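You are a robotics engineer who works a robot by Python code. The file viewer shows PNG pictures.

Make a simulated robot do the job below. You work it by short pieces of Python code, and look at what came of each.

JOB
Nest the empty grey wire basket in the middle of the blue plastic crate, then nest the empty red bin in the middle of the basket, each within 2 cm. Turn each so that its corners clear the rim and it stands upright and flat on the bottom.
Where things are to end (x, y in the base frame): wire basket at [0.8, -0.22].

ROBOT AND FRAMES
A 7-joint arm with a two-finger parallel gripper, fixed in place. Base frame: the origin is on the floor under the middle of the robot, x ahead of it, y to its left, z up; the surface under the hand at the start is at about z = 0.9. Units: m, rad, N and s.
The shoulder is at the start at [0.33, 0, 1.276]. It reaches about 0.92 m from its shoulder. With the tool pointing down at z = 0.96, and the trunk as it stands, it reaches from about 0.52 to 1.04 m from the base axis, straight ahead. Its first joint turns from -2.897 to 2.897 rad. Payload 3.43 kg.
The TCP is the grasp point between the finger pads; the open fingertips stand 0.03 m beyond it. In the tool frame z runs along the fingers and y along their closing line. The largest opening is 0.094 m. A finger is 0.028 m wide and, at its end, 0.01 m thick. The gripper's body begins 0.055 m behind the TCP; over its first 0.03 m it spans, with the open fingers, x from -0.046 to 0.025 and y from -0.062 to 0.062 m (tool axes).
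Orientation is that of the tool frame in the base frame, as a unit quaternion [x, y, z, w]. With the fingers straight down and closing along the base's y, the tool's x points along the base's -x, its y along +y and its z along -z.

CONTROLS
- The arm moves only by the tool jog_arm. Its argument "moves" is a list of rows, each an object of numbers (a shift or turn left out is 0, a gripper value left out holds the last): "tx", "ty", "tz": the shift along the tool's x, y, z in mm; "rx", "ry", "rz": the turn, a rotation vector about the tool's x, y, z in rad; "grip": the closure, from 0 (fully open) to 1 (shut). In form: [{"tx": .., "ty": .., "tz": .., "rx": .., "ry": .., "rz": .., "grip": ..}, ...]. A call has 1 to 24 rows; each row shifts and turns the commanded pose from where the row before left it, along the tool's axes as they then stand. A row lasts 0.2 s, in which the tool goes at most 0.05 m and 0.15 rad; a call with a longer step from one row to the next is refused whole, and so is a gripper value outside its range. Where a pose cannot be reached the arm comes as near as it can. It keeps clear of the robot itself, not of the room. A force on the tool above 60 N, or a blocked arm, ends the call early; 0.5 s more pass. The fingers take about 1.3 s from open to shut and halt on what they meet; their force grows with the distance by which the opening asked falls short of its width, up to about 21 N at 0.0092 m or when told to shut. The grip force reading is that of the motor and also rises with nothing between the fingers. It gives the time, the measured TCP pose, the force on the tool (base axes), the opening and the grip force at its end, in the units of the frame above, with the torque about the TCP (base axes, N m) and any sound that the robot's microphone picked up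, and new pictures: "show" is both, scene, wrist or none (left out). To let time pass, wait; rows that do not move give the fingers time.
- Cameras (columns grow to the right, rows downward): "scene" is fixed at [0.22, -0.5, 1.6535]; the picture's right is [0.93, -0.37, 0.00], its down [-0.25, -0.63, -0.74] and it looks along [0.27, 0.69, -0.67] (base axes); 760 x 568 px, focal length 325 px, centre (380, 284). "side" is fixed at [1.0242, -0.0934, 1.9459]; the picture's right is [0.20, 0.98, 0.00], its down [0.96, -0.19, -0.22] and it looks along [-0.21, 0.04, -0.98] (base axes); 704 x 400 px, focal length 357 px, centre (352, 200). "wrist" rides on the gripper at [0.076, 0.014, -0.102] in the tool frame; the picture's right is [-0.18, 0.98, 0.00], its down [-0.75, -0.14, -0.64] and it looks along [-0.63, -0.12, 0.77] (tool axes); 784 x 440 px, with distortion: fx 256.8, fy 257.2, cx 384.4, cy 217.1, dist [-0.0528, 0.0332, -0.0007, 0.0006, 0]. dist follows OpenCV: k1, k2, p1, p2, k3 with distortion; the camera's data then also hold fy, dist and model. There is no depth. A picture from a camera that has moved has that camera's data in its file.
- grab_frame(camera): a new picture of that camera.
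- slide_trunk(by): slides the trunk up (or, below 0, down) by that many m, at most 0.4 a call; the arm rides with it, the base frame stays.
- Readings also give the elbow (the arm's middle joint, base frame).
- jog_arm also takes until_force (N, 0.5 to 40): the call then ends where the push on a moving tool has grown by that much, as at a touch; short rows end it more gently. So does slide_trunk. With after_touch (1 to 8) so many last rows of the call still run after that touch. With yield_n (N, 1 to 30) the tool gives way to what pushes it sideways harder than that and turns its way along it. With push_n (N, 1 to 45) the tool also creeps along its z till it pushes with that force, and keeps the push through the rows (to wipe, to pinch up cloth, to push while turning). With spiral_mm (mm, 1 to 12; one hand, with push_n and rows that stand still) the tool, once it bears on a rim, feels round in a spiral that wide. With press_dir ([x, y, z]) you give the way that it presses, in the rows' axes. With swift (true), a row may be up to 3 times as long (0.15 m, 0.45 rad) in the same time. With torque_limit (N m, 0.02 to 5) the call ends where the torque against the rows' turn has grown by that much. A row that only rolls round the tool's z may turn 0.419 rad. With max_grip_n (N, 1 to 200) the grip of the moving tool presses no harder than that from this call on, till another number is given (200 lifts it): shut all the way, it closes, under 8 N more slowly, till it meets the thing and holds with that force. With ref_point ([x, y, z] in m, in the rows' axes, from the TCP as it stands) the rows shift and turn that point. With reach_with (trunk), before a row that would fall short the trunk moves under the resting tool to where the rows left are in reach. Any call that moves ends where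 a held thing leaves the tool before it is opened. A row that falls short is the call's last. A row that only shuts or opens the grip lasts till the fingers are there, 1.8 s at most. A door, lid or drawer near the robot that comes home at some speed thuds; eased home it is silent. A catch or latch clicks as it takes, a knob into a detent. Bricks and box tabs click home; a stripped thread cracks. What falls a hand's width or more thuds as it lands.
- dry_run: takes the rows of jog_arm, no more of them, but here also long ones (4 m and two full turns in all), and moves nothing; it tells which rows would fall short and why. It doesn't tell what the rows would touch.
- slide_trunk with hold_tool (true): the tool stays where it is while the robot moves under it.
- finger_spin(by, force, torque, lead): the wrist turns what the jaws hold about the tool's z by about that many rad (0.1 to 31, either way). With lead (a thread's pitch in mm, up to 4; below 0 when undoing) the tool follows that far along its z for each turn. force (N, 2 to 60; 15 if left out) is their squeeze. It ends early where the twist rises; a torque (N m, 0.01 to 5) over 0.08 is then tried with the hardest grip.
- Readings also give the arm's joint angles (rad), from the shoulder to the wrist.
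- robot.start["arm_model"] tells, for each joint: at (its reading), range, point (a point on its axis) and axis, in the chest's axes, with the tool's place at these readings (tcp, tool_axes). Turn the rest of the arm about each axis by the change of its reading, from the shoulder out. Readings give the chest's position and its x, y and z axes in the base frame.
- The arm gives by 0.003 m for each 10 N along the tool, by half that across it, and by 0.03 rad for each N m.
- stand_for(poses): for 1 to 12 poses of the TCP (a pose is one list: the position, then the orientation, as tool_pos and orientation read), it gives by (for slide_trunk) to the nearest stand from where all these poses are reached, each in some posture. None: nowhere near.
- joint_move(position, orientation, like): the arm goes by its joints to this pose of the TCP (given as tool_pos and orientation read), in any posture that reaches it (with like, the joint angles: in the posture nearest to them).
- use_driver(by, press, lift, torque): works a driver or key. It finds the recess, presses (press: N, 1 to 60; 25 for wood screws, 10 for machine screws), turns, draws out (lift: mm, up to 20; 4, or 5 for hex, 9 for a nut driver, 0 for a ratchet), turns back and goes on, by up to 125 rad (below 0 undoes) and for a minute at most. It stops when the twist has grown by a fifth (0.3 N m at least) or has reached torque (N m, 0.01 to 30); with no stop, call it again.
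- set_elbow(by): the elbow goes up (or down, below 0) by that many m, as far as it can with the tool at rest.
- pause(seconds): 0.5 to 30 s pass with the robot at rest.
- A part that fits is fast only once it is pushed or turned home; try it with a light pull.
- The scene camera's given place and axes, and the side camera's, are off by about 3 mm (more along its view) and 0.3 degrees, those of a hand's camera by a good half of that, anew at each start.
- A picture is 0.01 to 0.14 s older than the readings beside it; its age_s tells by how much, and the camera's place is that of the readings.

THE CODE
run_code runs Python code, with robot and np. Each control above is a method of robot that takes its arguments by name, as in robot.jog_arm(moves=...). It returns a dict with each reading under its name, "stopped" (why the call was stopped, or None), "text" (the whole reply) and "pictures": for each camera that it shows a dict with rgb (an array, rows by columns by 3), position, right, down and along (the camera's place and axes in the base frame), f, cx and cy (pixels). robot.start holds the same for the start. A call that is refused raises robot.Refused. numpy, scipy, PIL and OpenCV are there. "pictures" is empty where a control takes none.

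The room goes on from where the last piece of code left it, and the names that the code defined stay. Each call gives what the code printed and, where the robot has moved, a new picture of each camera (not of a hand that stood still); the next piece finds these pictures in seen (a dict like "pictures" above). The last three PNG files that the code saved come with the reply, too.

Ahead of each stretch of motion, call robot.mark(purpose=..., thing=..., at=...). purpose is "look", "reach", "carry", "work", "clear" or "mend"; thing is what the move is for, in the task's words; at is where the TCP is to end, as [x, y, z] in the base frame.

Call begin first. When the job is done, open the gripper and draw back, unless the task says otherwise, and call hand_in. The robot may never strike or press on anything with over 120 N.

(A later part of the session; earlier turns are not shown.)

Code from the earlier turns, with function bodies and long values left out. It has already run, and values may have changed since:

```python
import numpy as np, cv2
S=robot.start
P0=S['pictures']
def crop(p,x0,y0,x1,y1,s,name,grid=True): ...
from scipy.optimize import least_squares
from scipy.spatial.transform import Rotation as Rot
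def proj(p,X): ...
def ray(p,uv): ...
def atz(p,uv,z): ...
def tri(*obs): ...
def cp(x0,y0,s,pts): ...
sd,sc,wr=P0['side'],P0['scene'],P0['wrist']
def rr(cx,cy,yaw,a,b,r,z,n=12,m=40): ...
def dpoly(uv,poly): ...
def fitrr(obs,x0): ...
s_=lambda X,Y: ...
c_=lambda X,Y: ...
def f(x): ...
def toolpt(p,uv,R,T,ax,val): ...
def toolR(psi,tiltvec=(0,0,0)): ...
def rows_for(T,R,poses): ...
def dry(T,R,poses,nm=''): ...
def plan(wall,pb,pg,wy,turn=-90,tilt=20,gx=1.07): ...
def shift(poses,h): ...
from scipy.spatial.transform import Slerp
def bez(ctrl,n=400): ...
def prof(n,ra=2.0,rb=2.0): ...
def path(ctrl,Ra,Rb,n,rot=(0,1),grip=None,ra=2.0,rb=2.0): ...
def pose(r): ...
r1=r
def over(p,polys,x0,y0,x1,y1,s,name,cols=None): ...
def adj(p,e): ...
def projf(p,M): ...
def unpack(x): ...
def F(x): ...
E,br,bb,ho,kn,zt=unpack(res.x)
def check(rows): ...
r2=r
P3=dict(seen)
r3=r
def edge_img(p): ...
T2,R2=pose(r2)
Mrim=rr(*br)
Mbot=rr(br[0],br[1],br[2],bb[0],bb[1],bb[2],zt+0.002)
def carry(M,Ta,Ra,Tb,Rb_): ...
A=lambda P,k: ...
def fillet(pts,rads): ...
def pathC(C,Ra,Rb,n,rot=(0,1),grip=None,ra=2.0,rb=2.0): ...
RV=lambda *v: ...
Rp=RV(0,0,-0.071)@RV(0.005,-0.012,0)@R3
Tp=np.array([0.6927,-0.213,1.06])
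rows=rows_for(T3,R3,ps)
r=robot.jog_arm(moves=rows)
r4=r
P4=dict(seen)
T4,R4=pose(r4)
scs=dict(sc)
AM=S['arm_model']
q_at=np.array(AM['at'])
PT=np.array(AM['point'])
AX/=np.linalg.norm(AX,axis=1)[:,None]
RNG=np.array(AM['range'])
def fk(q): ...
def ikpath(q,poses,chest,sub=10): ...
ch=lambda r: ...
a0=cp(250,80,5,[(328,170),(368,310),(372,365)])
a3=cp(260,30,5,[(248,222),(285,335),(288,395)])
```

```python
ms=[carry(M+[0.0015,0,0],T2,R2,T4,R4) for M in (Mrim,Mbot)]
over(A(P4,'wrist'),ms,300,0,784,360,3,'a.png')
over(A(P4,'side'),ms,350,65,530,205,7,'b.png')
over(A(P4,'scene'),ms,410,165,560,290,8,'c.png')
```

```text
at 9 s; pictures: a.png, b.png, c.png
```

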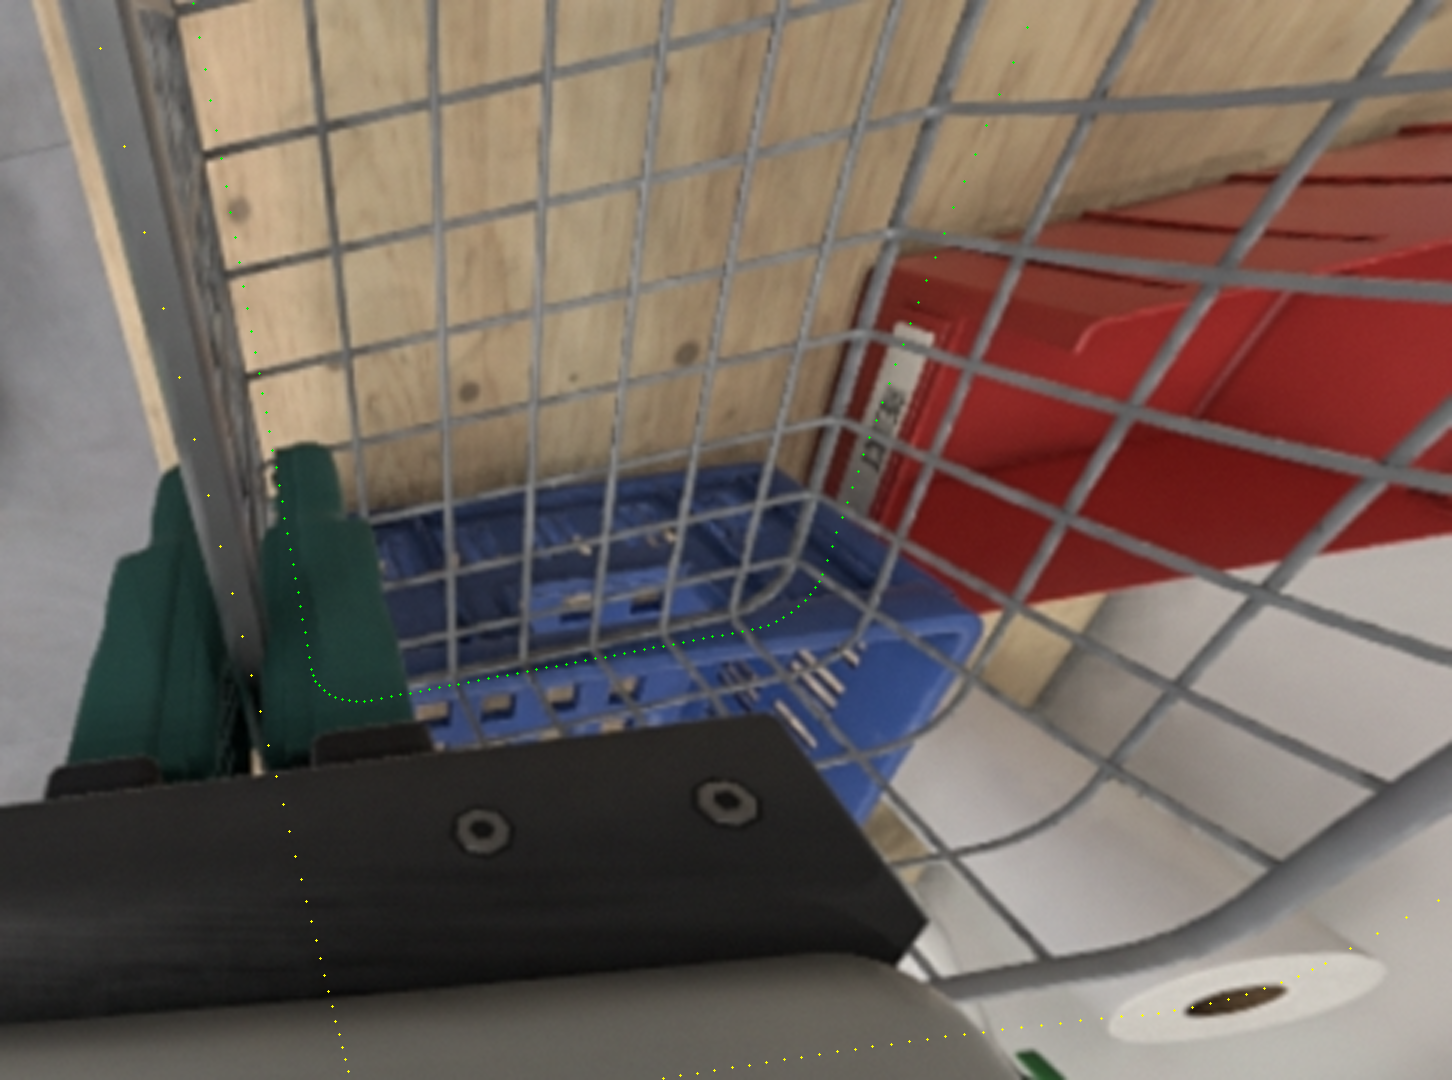

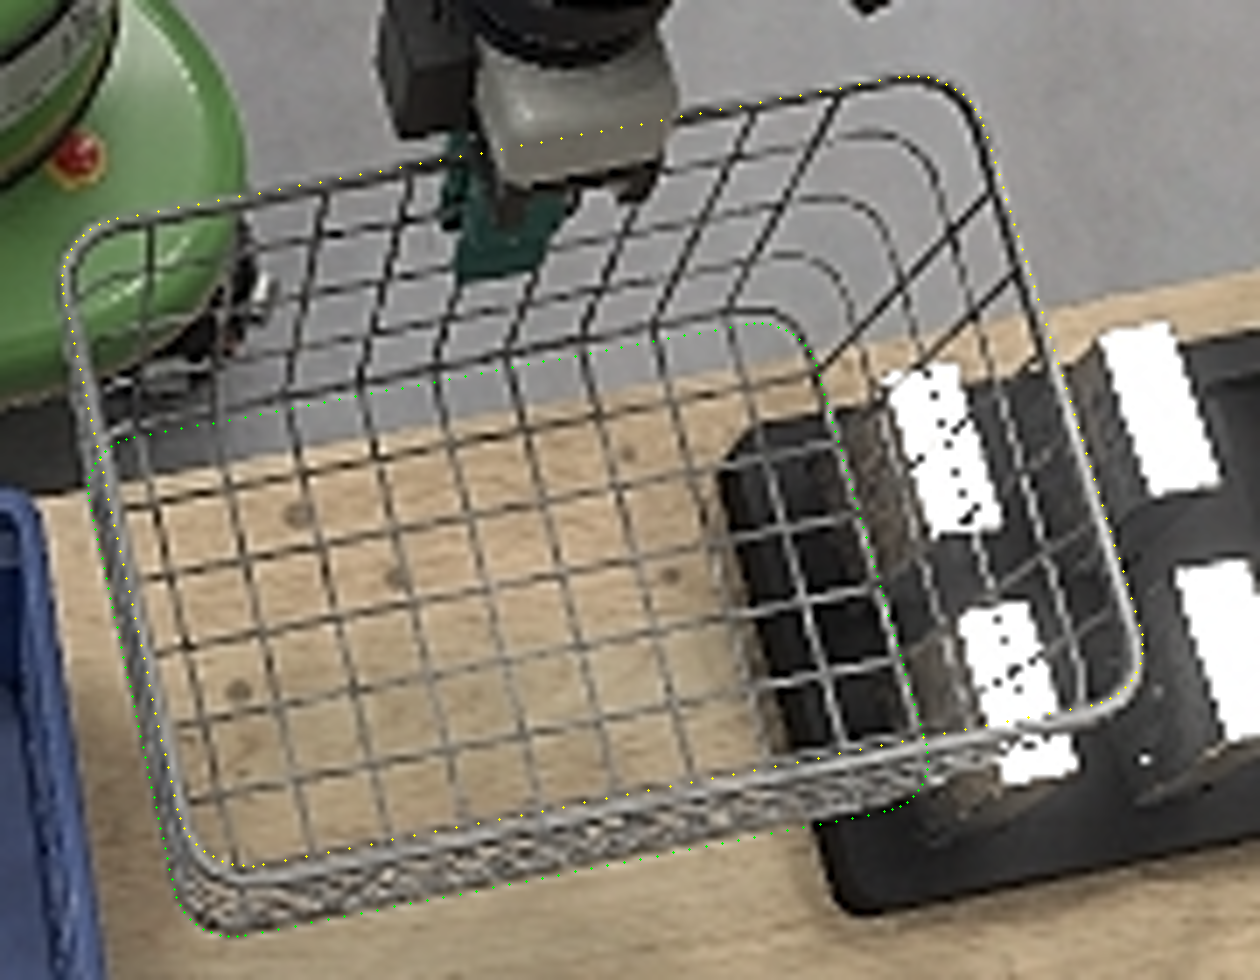

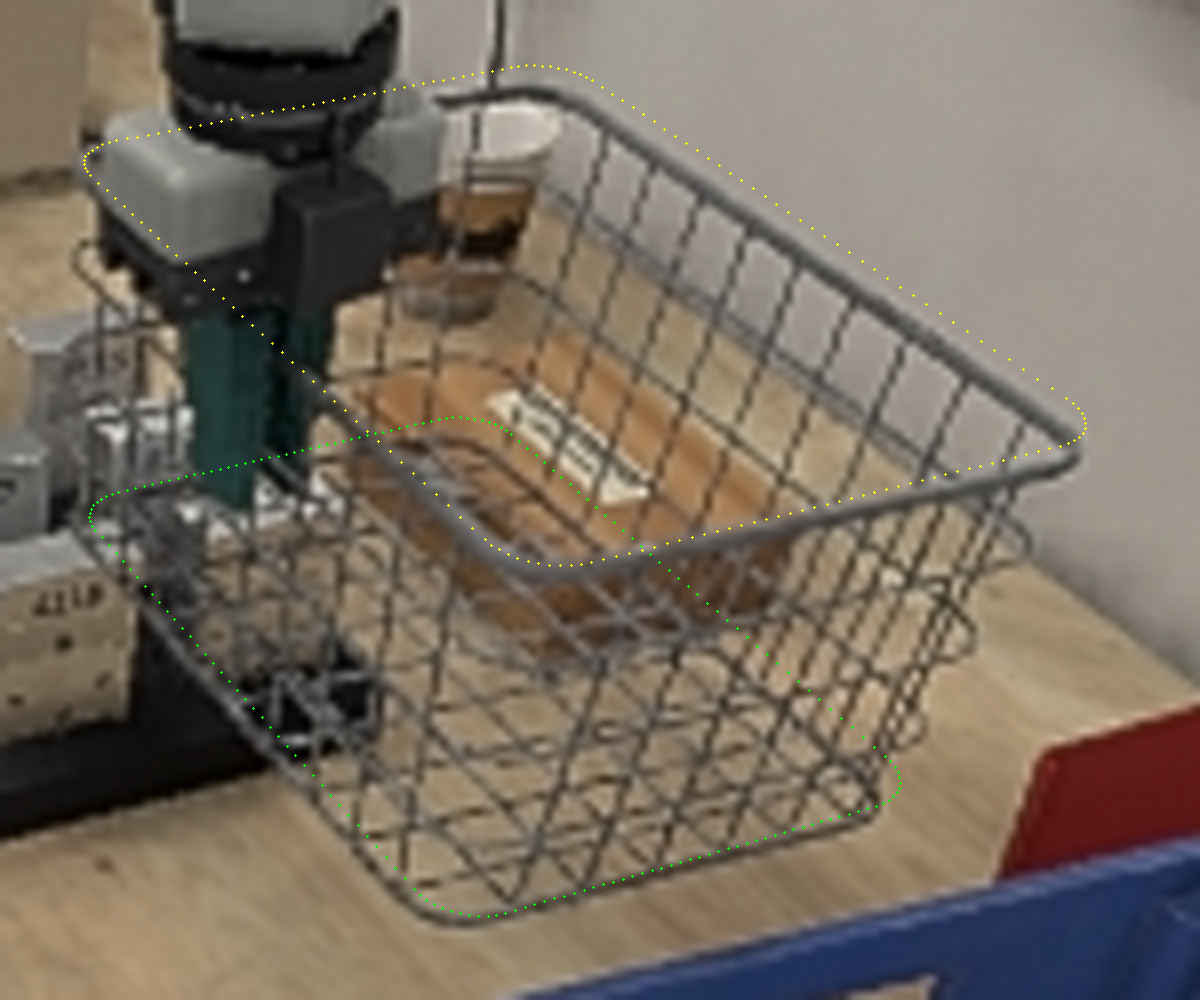

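```python
Lrim=rr(0,0,0,br[3],br[4],br[5],br[6]-zt); Lbot=rr(0,0,0,bb[0],bb[1],bb[2],0.002)
def fit6(obs,x0):
    def f(x):
        Rm=Rot.from_rotvec(x[3:]).as_matrix();o=[]
        for p,L,pts in obs:
            poly=projf(p,L@Rm.T+x[:3]); o+=[dpoly(np.array(u),poly) for u in pts]
        return o
    r=least_squares(f,x0,x_scale=0.01,loss='soft_l1');return r.x,r.fun
obs=[(A(P4,'side'),Lrim,cp(350,65,7,[(150,222),(325,190),(750,105),(900,78),(985,140),(1045,350),(1130,620),(1080,715),(800,768),(500,825),(260,877),(170,790),(110,470),(70,310)])),
(A(P4,'side'),Lbot,cp(350,65,7,[(290,392),(512,351),(732,312),(822,372),(880,600),(240,935),(500,880)])),
(A(P4,'scene'),Lrim,cp(410,165,8,[(460,98),(530,92),(660,165),(850,283),(1040,420),(1040,472),(800,523),(600,568),(520,570),(400,465),(320,395)])),
(A(P4,'scene'),Lbot,cp(410,165,8,[(460,922),(600,888),(850,822),(380,865),(280,765),(480,450)])),
(A(P4,'wrist'),Lbot,cp(300,0,3,[(178,15),(205,155),(225,275),(247,378),(935,108),(893,235),(860,337),(833,425),(798,562),(737,613),(595,645),(452,672)])),
(A(P4,'wrist'),Lrim,cp(300,0,3,[(950,988),(1050,970),(1200,930),(1400,800),(92,10),(150,250),(205,480)]))]
xb,rs=fit6(obs,[0.755,0.14,1.085,0,0.05,0]);print(xb.round(4),np.round(rs,1))
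Bh_R=R4.T@Rot.from_rotvec(xb[3:]).as_matrix(); Bh_t=R4.T@(xb[:3]-T4)
print('rim at grip in tool',(Bh_R@np.array([-br[3],0,br[6]-zt])+Bh_t).round(4))
```

```text
[0.7511 0.1433 1.0821 0.0016 0.0311 0.0013] [-0.1 -0.  -0.8 -0.7 -0.1  0.2 -0.4 -0.1  0.2  0.6 -0.1 -1.   0.5 -0.1 -1.6 -1.4 -1.  -0.8 -0.  -0.5  0.  -0.2 -0.1  0.3 -0.9 -0.1  0.3  0.6  0.6  0.2  1.
  0.7  0.8  1.   0.9  1.3  0.2 -0.   1.8  1.7  0.5  1.1  0.4 -0.   0.1 -0.  -2.3 -1.7 -2.1 -1.  -0.1  0.4  1.8  2.1  0.  -0.2 -0.6]
rim at grip in tool [ 0.0024  0.0005 -0.0203]
at 9 s; pictures: none, as the robot has not moved
```

```python
robot.mark(purpose="mend",thing="wire basket: give the upper arm room under the boom",at=T4.tolist())
r=robot.slide_trunk(by=0.06,hold_tool=True); print(r['text']); r5=r
```

```text
t: 9.2
tool_pos: [0.6494, 0.1409, 1.2105]
orientation: [0.705, 0.708, 0.033, 0.026]
ft_force: [0.0, -0.2, -5.2]
moment: [-0.02, 0.59, -0.02]
finger_gap: 0.0087
grip_force: 21.1
joint angles: [-1.429, 1.443, 1.225, 2.15, -1.59, -1.873, 0.874]
elbow: [0.4174, 0.3628, 1.3031]
the upper arm leant on something, up to 8 N
trunk travel left (down, up): [-0.532, 0.078]
chest position: [0.3305, 0.0, 1.3367]
chest axes: [[1.0, 0.0, -0.0003], [0.0, 1.0, -0.0001], [0.0003, 0.0001, 1.0]]
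stops so far: 2
stopped: the arm was blocked (trunk on the other arm, ahead, 1.36 m up); the commanded pose is now the measured one
at 9 s; pictures: scene, wrist, side
```

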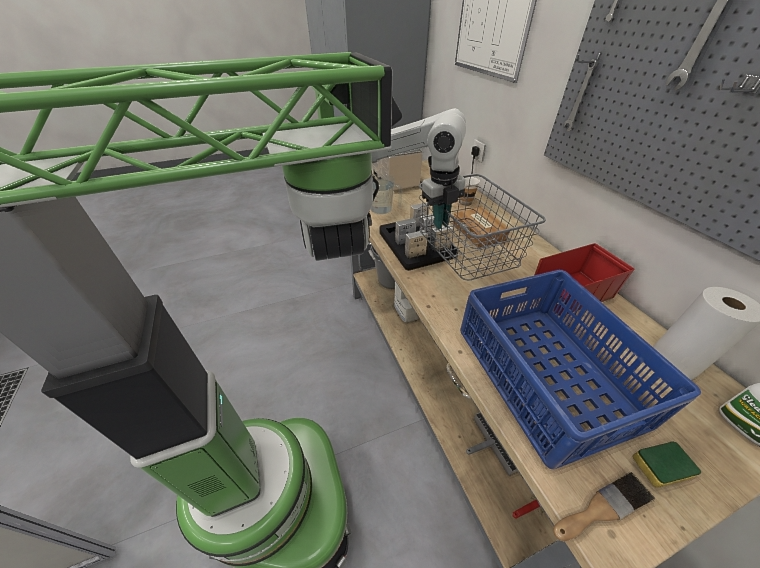

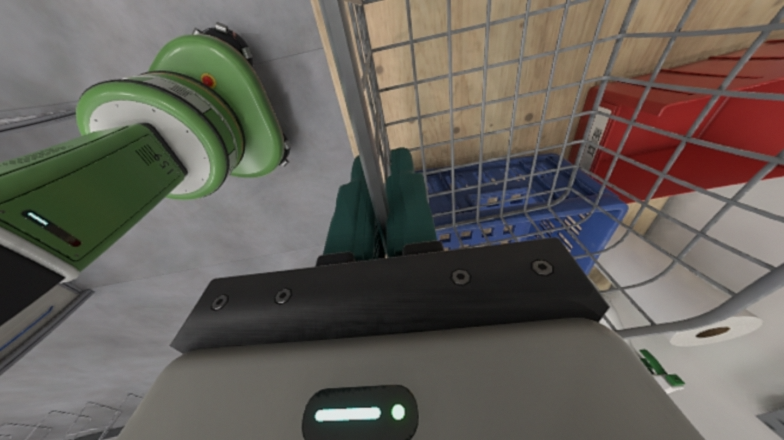

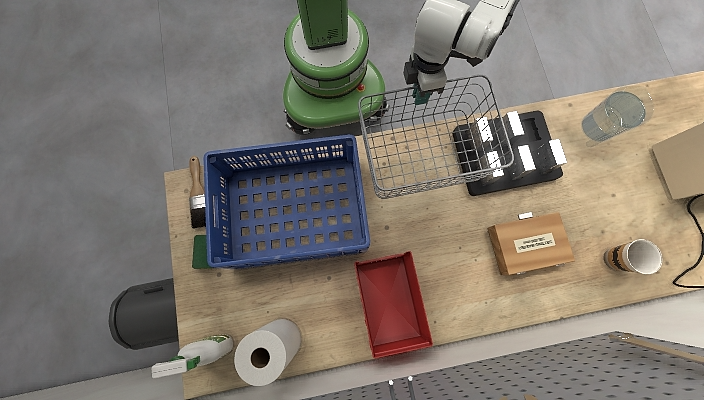

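```python
P5=dict(seen)
robot.mark(purpose="mend",thing="wire basket: lower the elbow clear of the trunk",at=pose(r5)[0].tolist())
r=robot.set_elbow(by=-0.05); print(r['text']); r6=r
```

```text
t: 9.7
tool_pos: [0.6492, 0.1411, 1.2103]
orientation: [0.705, 0.708, 0.033, 0.026]
ft_force: [-0.8, -0.7, -4.9]
moment: [0.0, 0.58, -0.01]
finger_gap: 0.0087
grip_force: 20.5
joint angles: [-1.431, 1.443, 1.225, 2.15, -1.59, -1.873, 0.876]
elbow: [0.4197, 0.3586, 1.3047]
out of reach, approached as far as the arm can: row 1
trunk travel left (down, up): [-0.532, 0.078]
chest position: [0.3305, 0.0, 1.3367]
chest axes: [[1.0, 0.0, -0.0003], [0.0, 1.0, -0.0001], [0.0003, 0.0001, 1.0]]
stops so far: 3
stopped: the arm was blocked (arm near the robot's body); the commanded pose is now the measured one
at 10 s; pictures: scene, wrist, side
```

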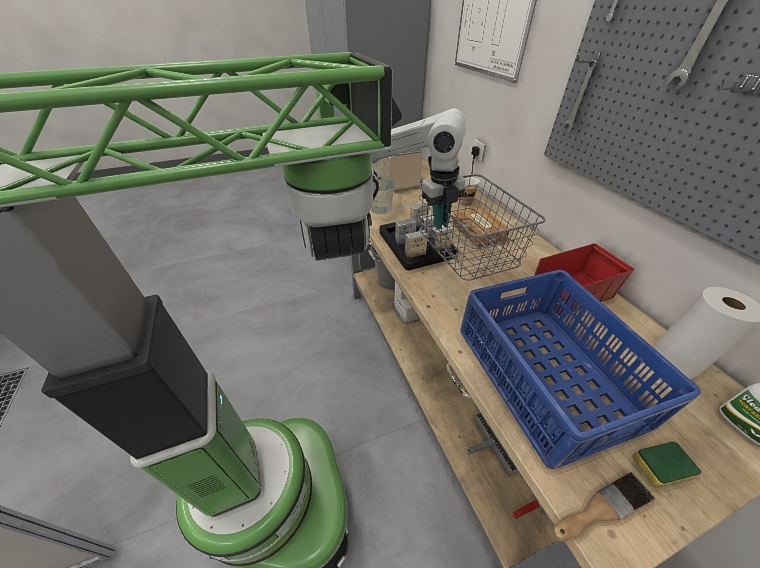

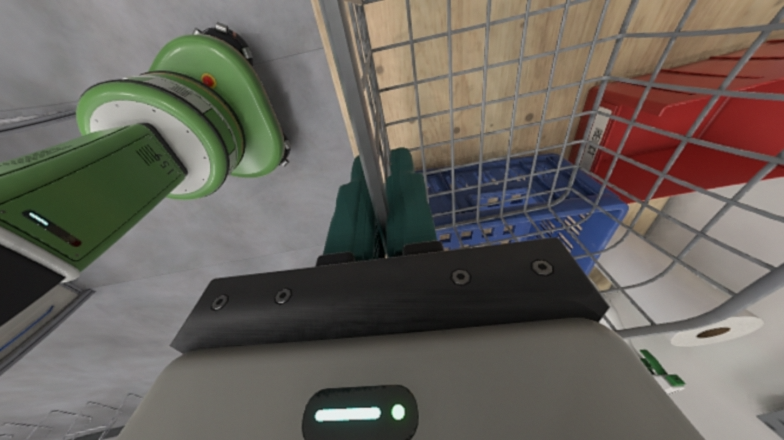

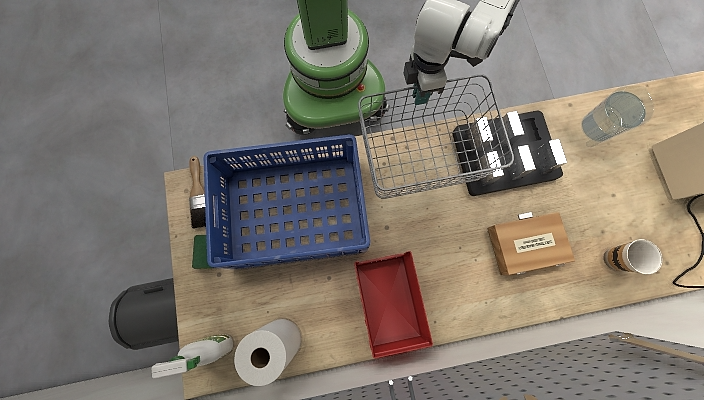

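```python
def ikpath(q,poses,chest,sub=10,W=np.ones(7)):
    q=np.array(q,float);out=[];Wi=np.diag(1/np.array(W,float))
    for p in poses:
        Ta,Ra,_,_=fk(q); sl=Slerp([0,1],Rot.from_matrix([Ra,p[1]])); Tb=np.array(p[0])-chest
        for w in np.linspace(0,1,sub+1)[1:]:
            Tt=Ta+(Tb-Ta)*w;Rt=sl(w).as_matrix()
            for _ in range(2):
                T,R,pts,axs=fk(q)
                J=np.vstack([np.cross(axs,T-pts).T,axs.T]); e=np.r_[Tt-T,Rot.from_matrix(Rt@R.T).as_rotvec()]
                q=np.clip(q+Wi@J.T@np.linalg.solve(J@Wi@J.T+1e-6*np.eye(6),e),RNG[:,0],RNG[:,1])
        out.append(q.copy())
    return np.array(out)
T6,R6=pose(r6)
for w2 in (1,2,3,4,6):
    W=[w2,w2,1,1,1,1,1]
    print(w2,[ (ikpath(a['joint angles'],[pose(b)],ch(b),W=W)[-1][1]-b['joint angles'][1]).round(3) for a,b in ((S,r1),(r1,r2),(r3,r4))])
W=[4,4,1,1,1,1,1]
for d in [(0,0.012,-0.05),(-0.01,0.02,-0.05),(-0.01,0.02,0),(-0.02,0,0)]:
    print(d,ikpath(r6['joint angles'],[(T6+np.array(d),R6)],ch(r6),W=W)[-1].round(3)); dry(T6,R6,[(T6+np.array(d),R6)])
```

```text
1 [np.float64(-0.055), np.float64(-0.056), np.float64(0.119)]
2 [np.float64(0.001), np.float64(-0.025), np.float64(0.076)]
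3 [np.float64(0.036), np.float64(-0.006), np.float64(0.05)]
4 [np.float64(0.06), np.float64(0.006), np.float64(0.034)]
6 [np.float64(0.09), np.float64(0.021), np.float64(0.014)]
(0, 0.012, -0.05) [-1.497  1.39   1.353  2.163 -1.48  -1.79   0.94 ]
 every row is in reach
(-0.01, 0.02, -0.05) [-1.537  1.382  1.348  2.179 -1.481 -1.798  0.964]
 every row is in reach
(-0.01, 0.02, 0) [-1.495  1.424  1.219  2.153 -1.58  -1.883  0.942]
 every row is in reach
(-0.02, 0, 0) [-1.475  1.429  1.219  2.21  -1.602 -1.881  0.86 ]
 every row is in reach
at 10 s; pictures: scene, wrist, side
```

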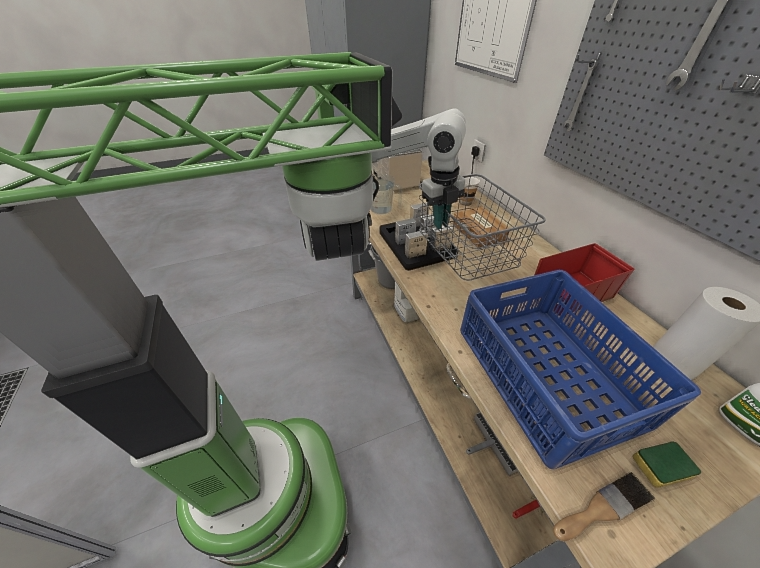

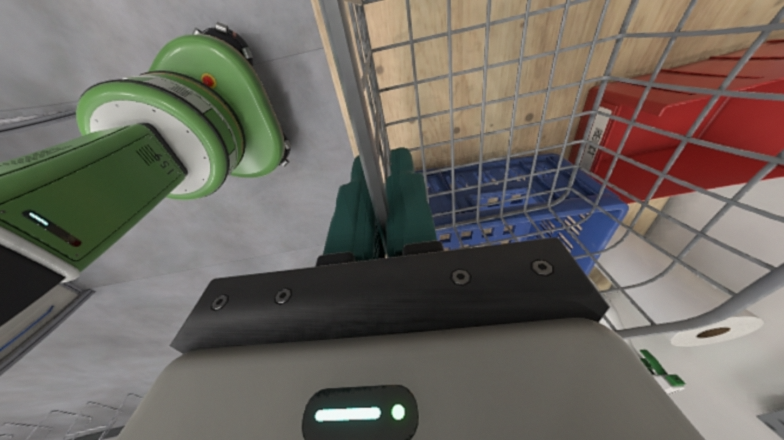

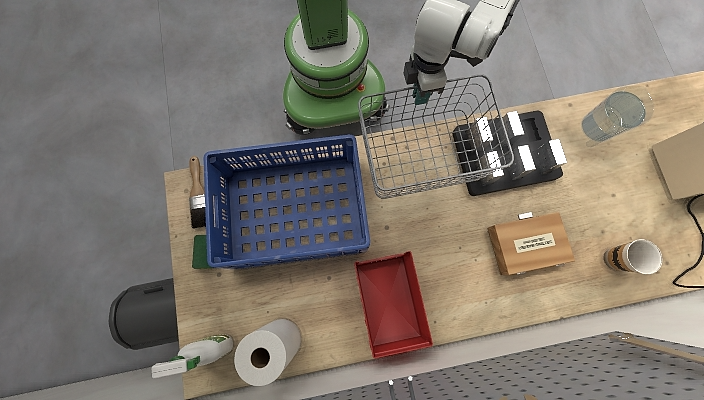

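```python
Tb_=T6+np.array([-0.008,0.015,-0.052])
ps=path([T6,Tb_],R6,R6,6,ra=2.5,rb=2.5); rows=rows_for(T6,R6,ps); check(rows)
robot.mark(purpose="mend",thing="wire basket: back the upper arm off the trunk",at=Tb_.tolist())
r=robot.jog_arm(moves=rows); print(r['text']); r7=r
```

```text
6 rows; max step 15.2 max turn 0.0
t: 10.2
tool_pos: [0.6492, 0.1411, 1.2103]
orientation: [0.705, 0.708, 0.033, 0.026]
ft_force: [-0.2, -0.2, -5.9]
moment: [-0.04, 0.53, -0.01]
finger_gap: 0.0087
grip_force: 21.1
joint angles: [-1.431, 1.443, 1.225, 2.15, -1.59, -1.873, 0.876]
elbow: [0.4197, 0.3586, 1.3047]
joints allow a turn about the tool's z of: [2.094, -0.175]
trunk travel left (down, up): [-0.532, 0.078]
chest position: [0.3305, 0.0, 1.3367]
chest axes: [[1.0, 0.0, -0.0003], [0.0, 1.0, -0.0001], [0.0003, 0.0001, 1.0]]
stops so far: 4
stopped in row 1: the arm was blocked (arm near the robot's body); the commanded pose is now the measured one
at 10 s; pictures: scene, wrist, side
```

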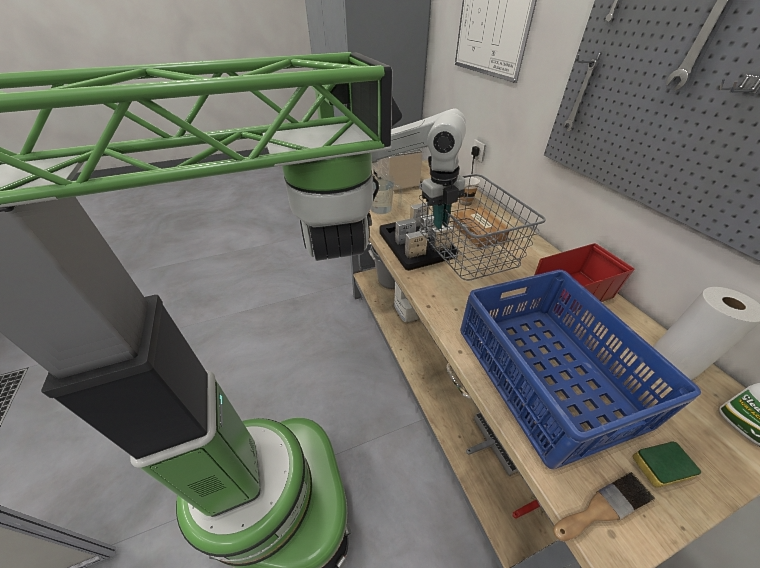

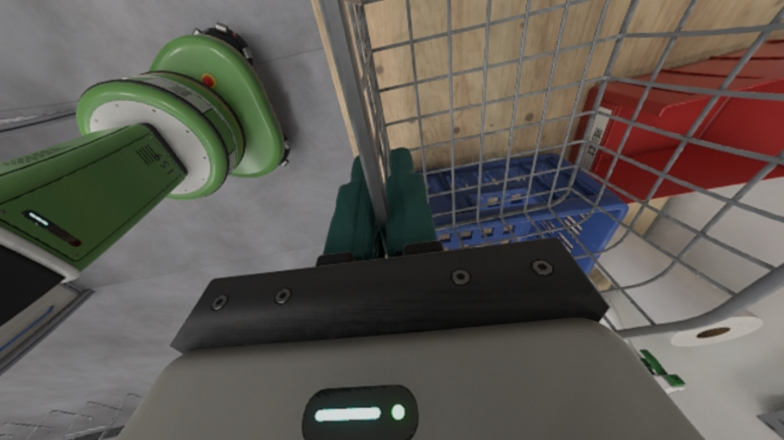

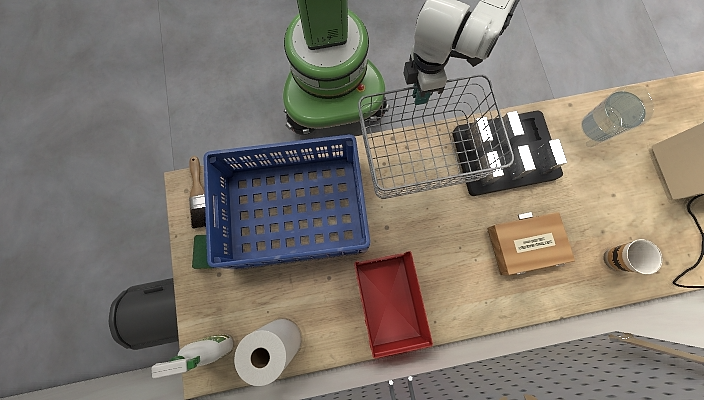

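```python
print('actual rows:',robot.dry_run(moves=rows)['text'])
T7,R7=pose(r7)
for d in [(0,0,-1),(0,0,1),(1,0,0),(-1,0,0),(0,1,0),(0,-1,0),(0,-0.7,-0.7),(0,0.7,-0.7)]:
    for s,n in ((0.002,10),(0.01,5),(0.04,2)):
        t=robot.dry_run(moves=rows_for(T7,R7,[(T7+np.array(d)*s*(i+1),R7) for i in range(n)]))['text']
        print(d,s,t[:130])
for a in (0.1,0.3,1.0,-0.1,-0.3,-1.0):
    print(a,robot.dry_run(moves=[{'rz':a}])['text'][:130])
```

```text
actual rows: every row is in reach
(0, 0, -1) 0.002 every row is in reach
(0, 0, -1) 0.01 every row is in reach
(0, 0, -1) 0.04 every row is in reach
(0, 0, 1) 0.002 every row is in reach
(0, 0, 1) 0.01 would fall short: row 5 (row 5: the arm would meet the robot's body; short by 0.006 m and 0.0 rad; another posture of the arm reac
(0, 0, 1) 0.04 would fall short: row 2 (row 2: the arm would meet the robot's body; short by 0.038 m and 0.0 rad; another posture of the arm reac
(1, 0, 0) 0.002 every row is in reach
(1, 0, 0) 0.01 every row is in reach
(1, 0, 0) 0.04 every row is in reach
(-1, 0, 0) 0.002 every row is in reach
(-1, 0, 0) 0.01 every row is in reach
(-1, 0, 0) 0.04 every row is in reach
(0, 1, 0) 0.002 every row is in reach
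(0, 1, 0) 0.01 every row is in reach
(0, 1, 0) 0.04 every row is in reach
(0, -1, 0) 0.002 every row is in reach
(0, -1, 0) 0.01 every row is in reach
(0, -1, 0) 0.04 every row is in reach
(0, -0.7, -0.7) 0.002 every row is in reach
(0, -0.7, -0.7) 0.01 every row is in reach
(0, -0.7, -0.7) 0.04 every row is in reach
(0, 0.7, -0.7) 0.002 every row is in reach
(0, 0.7, -0.7) 0.01 every row is in reach
(0, 0.7, -0.7) 0.04 every row is in reach
0.1 every row is in reach
0.3 every row is in reach
1.0 every row is in reach
-0.1 every row is in reach
-0.3 every row is in reach
-1.0 every row is in reach
at 10 s; pictures: scene, wrist, side
```

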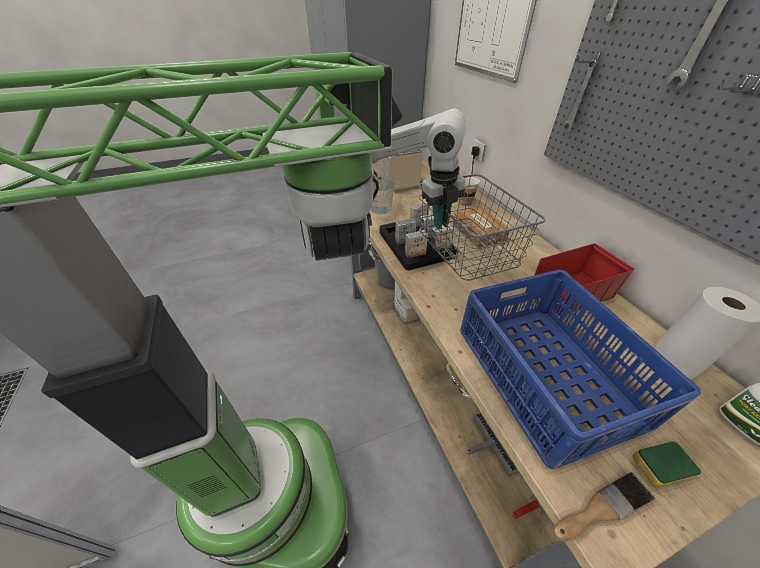

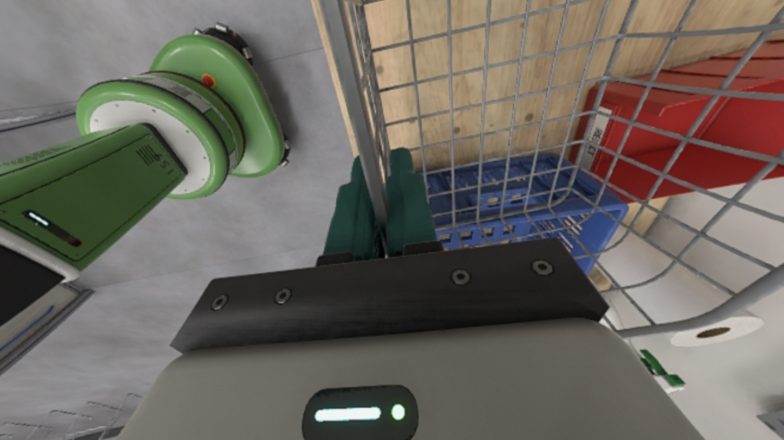

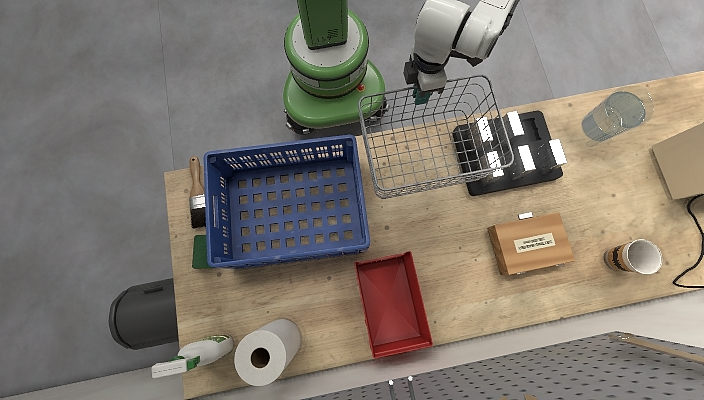

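```python
d=np.array([-0.005,0.010,-0.052])
ps=[(T7+d*w,R7) for w in (0.40,0.72,0.90,0.975,1.0)]
rows=rows_for(T7,R7,ps); check(rows)
robot.mark(purpose="mend",thing="wire basket: back the upper arm off the trunk",at=(T7+d).tolist())
r=robot.jog_arm(moves=rows); print(r['text']); r8=r
```

```text
5 rows; max step 21.3 max turn 0.0
t: 11.2
tool_pos: [0.6463, 0.144, 1.188]
orientation: [0.705, 0.708, 0.031, 0.025]
ft_force: [-0.3, 0.6, -4.4]
moment: [-0.02, 0.54, 0.0]
finger_gap: 0.009
grip_force: 20.7
joint angles: [-1.464, 1.45, 1.278, 2.164, -1.573, -1.826, 0.894]
elbow: [0.4042, 0.3645, 1.297]
joints allow a turn about the tool's z of: [2.094, -0.175]
the upper arm leant on something, up to 83 N
trunk travel left (down, up): [-0.522, 0.088]
chest position: [0.33, 0.0001, 1.3283]
chest axes: [[1.0, 0.0, -0.0003], [0.0, 1.0, -0.0001], [0.0003, 0.0001, 1.0]]
hardest press of base, trunk or arm so far: 82 N
stops so far: 5
stopped in row 3: the arm was blocked (upper arm on the robot's body); the commanded pose is now the measured one
at 11 s; hardest press of base, trunk or arm so far: 82 N; pictures: scene, wrist, side
```

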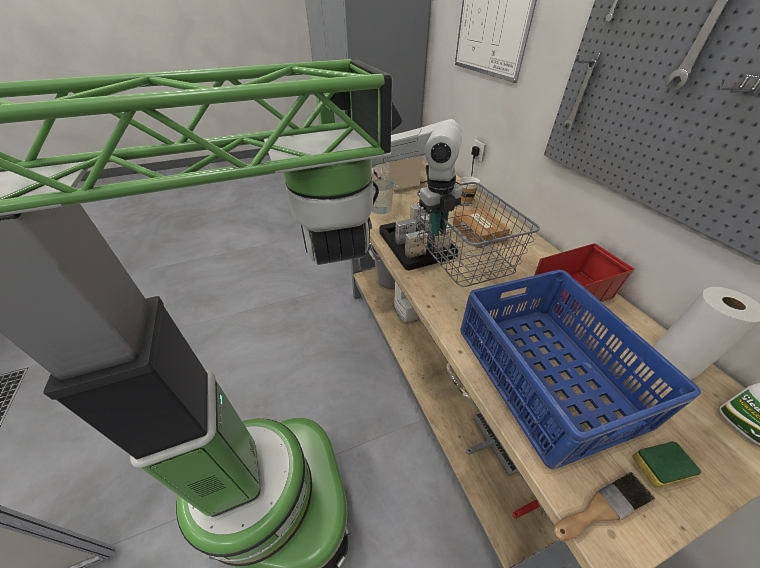

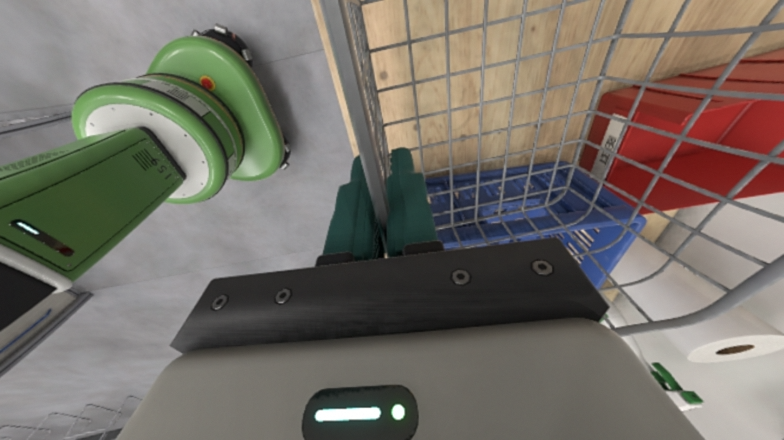

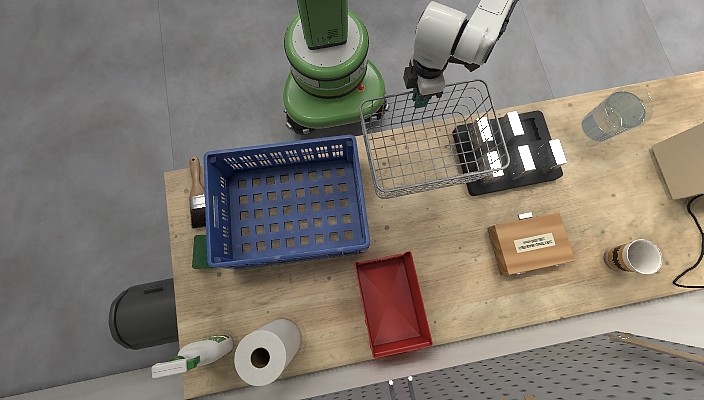

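```python
P8=dict(seen); T8,R8=pose(r8)
def ikfix(q,T,R,chest,q2):
    q=np.array(q,float); idx=[0,2,3,4,5,6]; qs=q[1]
    Ta,Ra,_,_=fk(q); sl=Slerp([0,1],Rot.from_matrix([Ra,R]))
    for w in np.linspace(0,1,21)[1:]:
        q[1]=qs+(q2-qs)*w; Tt=Ta+(T-chest-Ta)*w; Rt=sl(w).as_matrix()
        for _ in range(4):
            T_,R_,pts,axs=fk(q); J=np.vstack([np.cross(axs,T_-pts).T,axs.T])[:,idx]
            q[idx]+=np.linalg.solve(J,np.r_[Tt-T_,Rot.from_matrix(Rt@R_.T).as_rotvec()])
    return q
q8=np.array(r8['joint angles']); print(fk(q8)[0]+ch(r8),T8)
Tj=T8+np.array([-0.002,0.006,-0.035])
for q2 in (1.35,1.3,1.25,1.2):
    ql=ikfix(q8,Tj,R8,ch(r8),q2); print(ql.round(3),(fk((q8+ql)/2)[0]+ch(r8)).round(4),Rot.from_matrix(fk((q8+ql)/2)[1]@R8.T).as_rotvec().round(4))
ms=[(L@Bh_R.T+Bh_t)@R8.T+T8 for L in (Lrim,Lbot)]
print('lowest',ms[1][:,2].min(),'y range',ms[1][:,1].min(),ms[1][:,1].max())
over(A(P8,'wrist'),ms,300,0,784,360,3,'a.png')
over(A(P8,'scene'),ms,410,165,560,290,8,'c.png')
```

```text
[0.64561434 0.14480557 1.18913067] [0.6463 0.144  1.188 ]
[-1.49   1.35   1.322  2.177 -1.469 -1.841  0.931] [0.6451 0.148  1.171 ] [ 0.0014 -0.0001 -0.0009]
[-1.477  1.3    1.285  2.178 -1.443 -1.898  0.939] [0.6451 0.1482 1.171 ] [ 0.0017 -0.0007 -0.0022]
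[-1.462  1.25   1.246  2.179 -1.417 -1.955  0.948] [0.6453 0.1483 1.1712] [ 0.0022 -0.0019 -0.0044]
[-1.445  1.2    1.205  2.18  -1.389 -2.013  0.96 ] [0.6456 0.1483 1.1715] [ 0.0032 -0.0039 -0.0074]
lowest 1.056795698121722 y range 0.009321547840495964 0.28341683862879463
at 11 s; hardest press of base, trunk or arm so far: 82 N; pictures: a.png, c.png
```

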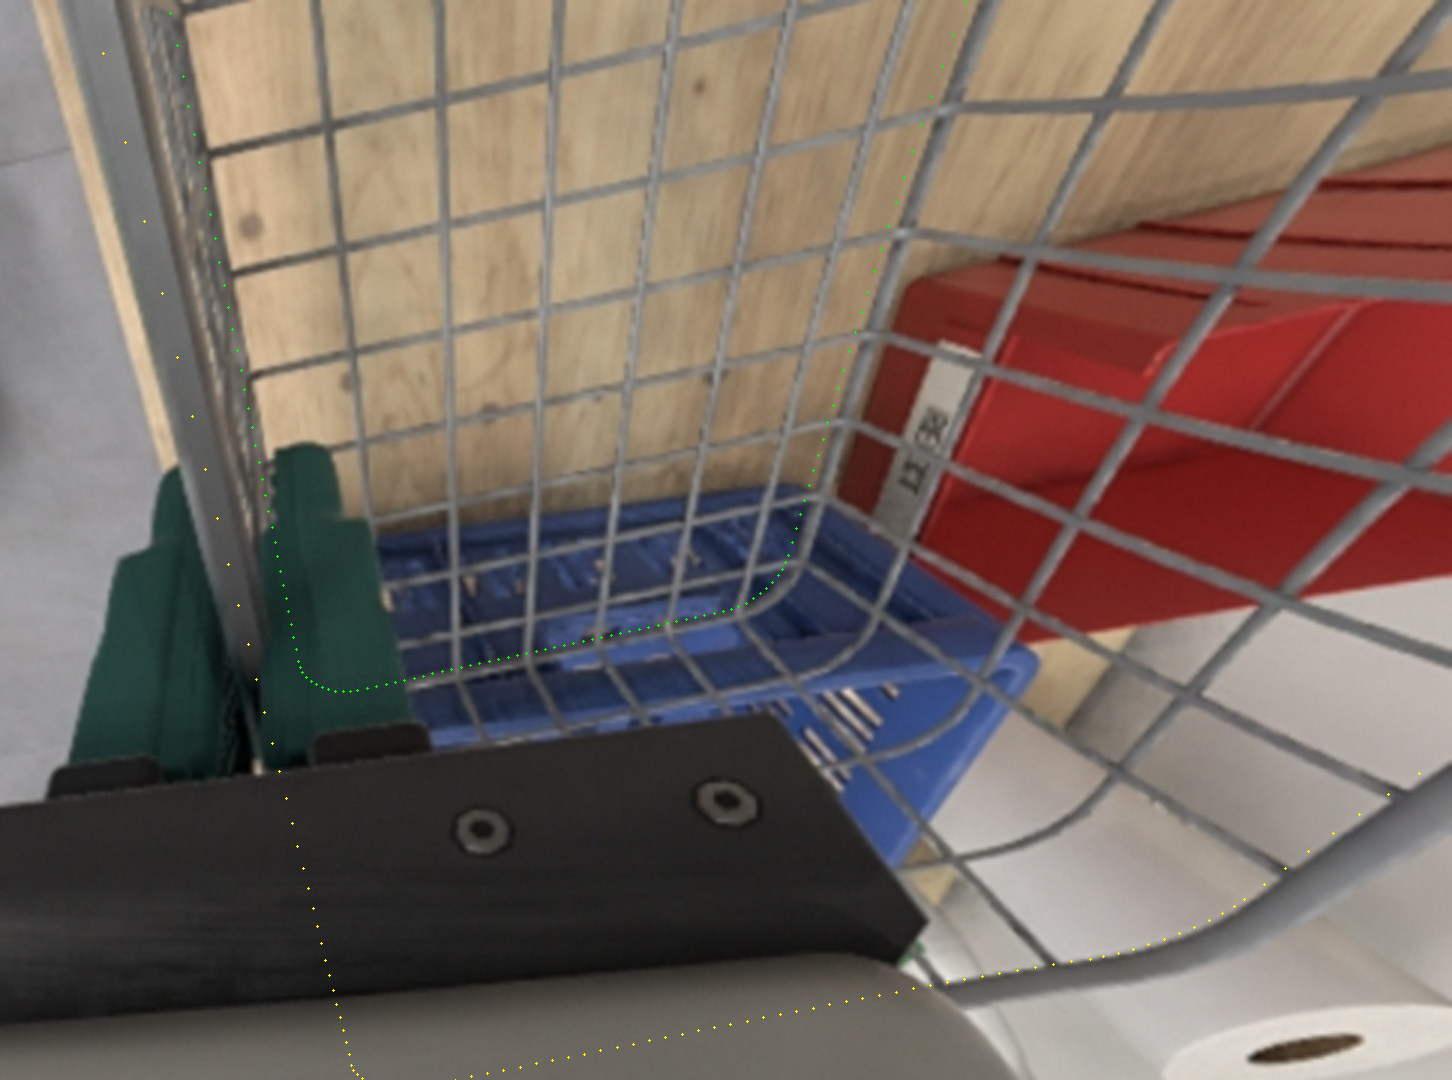

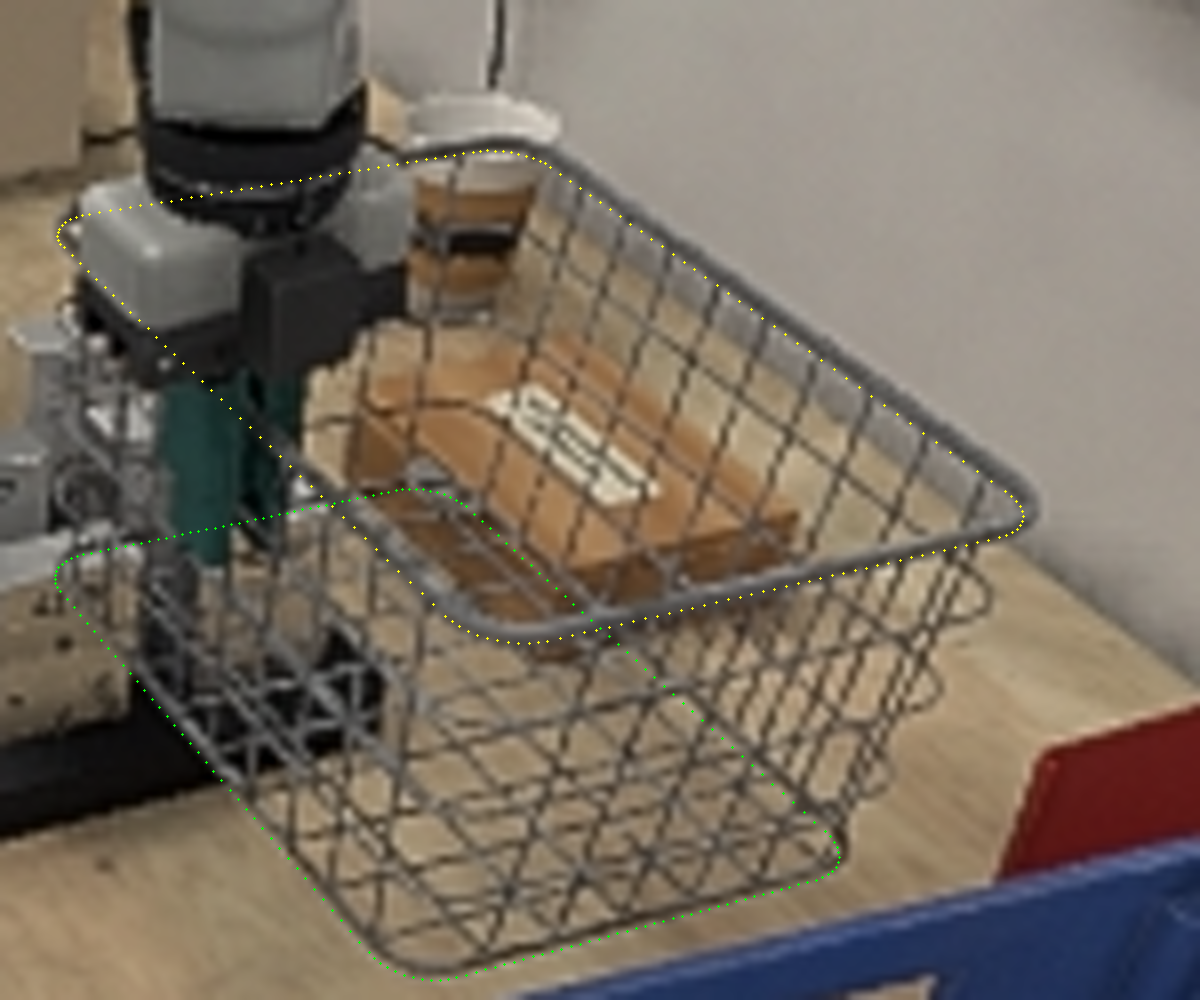

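```python
ql=ikfix(q8,Tj,R8,ch(r8),1.29)
robot.mark(purpose="mend",thing="wire basket: lower the upper arm off the trunk",at=Tj.tolist())
try:
    r=robot.joint_move(position=Tj.tolist(),orientation=Rot.from_matrix(R8).as_quat().tolist(),like=ql.tolist()); print(r['text']); r9=r
except robot.Refused as e: print('refused',e)
print(ql.round(3))
```

```text
t: 12.0
tool_pos: [0.6454, 0.1447, 1.1819]
orientation: [0.704, 0.709, 0.028, 0.026]
ft_force: [-0.1, 0.4, -5.3]
moment: [-0.02, 0.53, 0.02]
finger_gap: 0.0085
grip_force: 21.0
joint angles: [-1.47, 1.452, 1.285, 2.164, -1.578, -1.815, 0.892]
elbow: [0.4026, 0.3601, 1.2908]
the upper arm leant on something, up to 65 N
trunk travel left (down, up): [-0.518, 0.092]
chest position: [0.3306, 0.0003, 1.322]
chest axes: [[1.0, 0.0, -0.0002], [0.0, 1.0, -0.0001], [0.0002, 0.0001, 1.0]]
hardest press of base, trunk or arm so far: 82 N
stops so far: 6
stopped: the arm was blocked (upper arm on the robot's body); the commanded pose is now the measured one
[-1.474  1.29   1.277  2.178 -1.438 -1.909  0.94 ]
at 12 s; hardest press of base, trunk or arm so far: 82 N; pictures: scene, wrist, side
```

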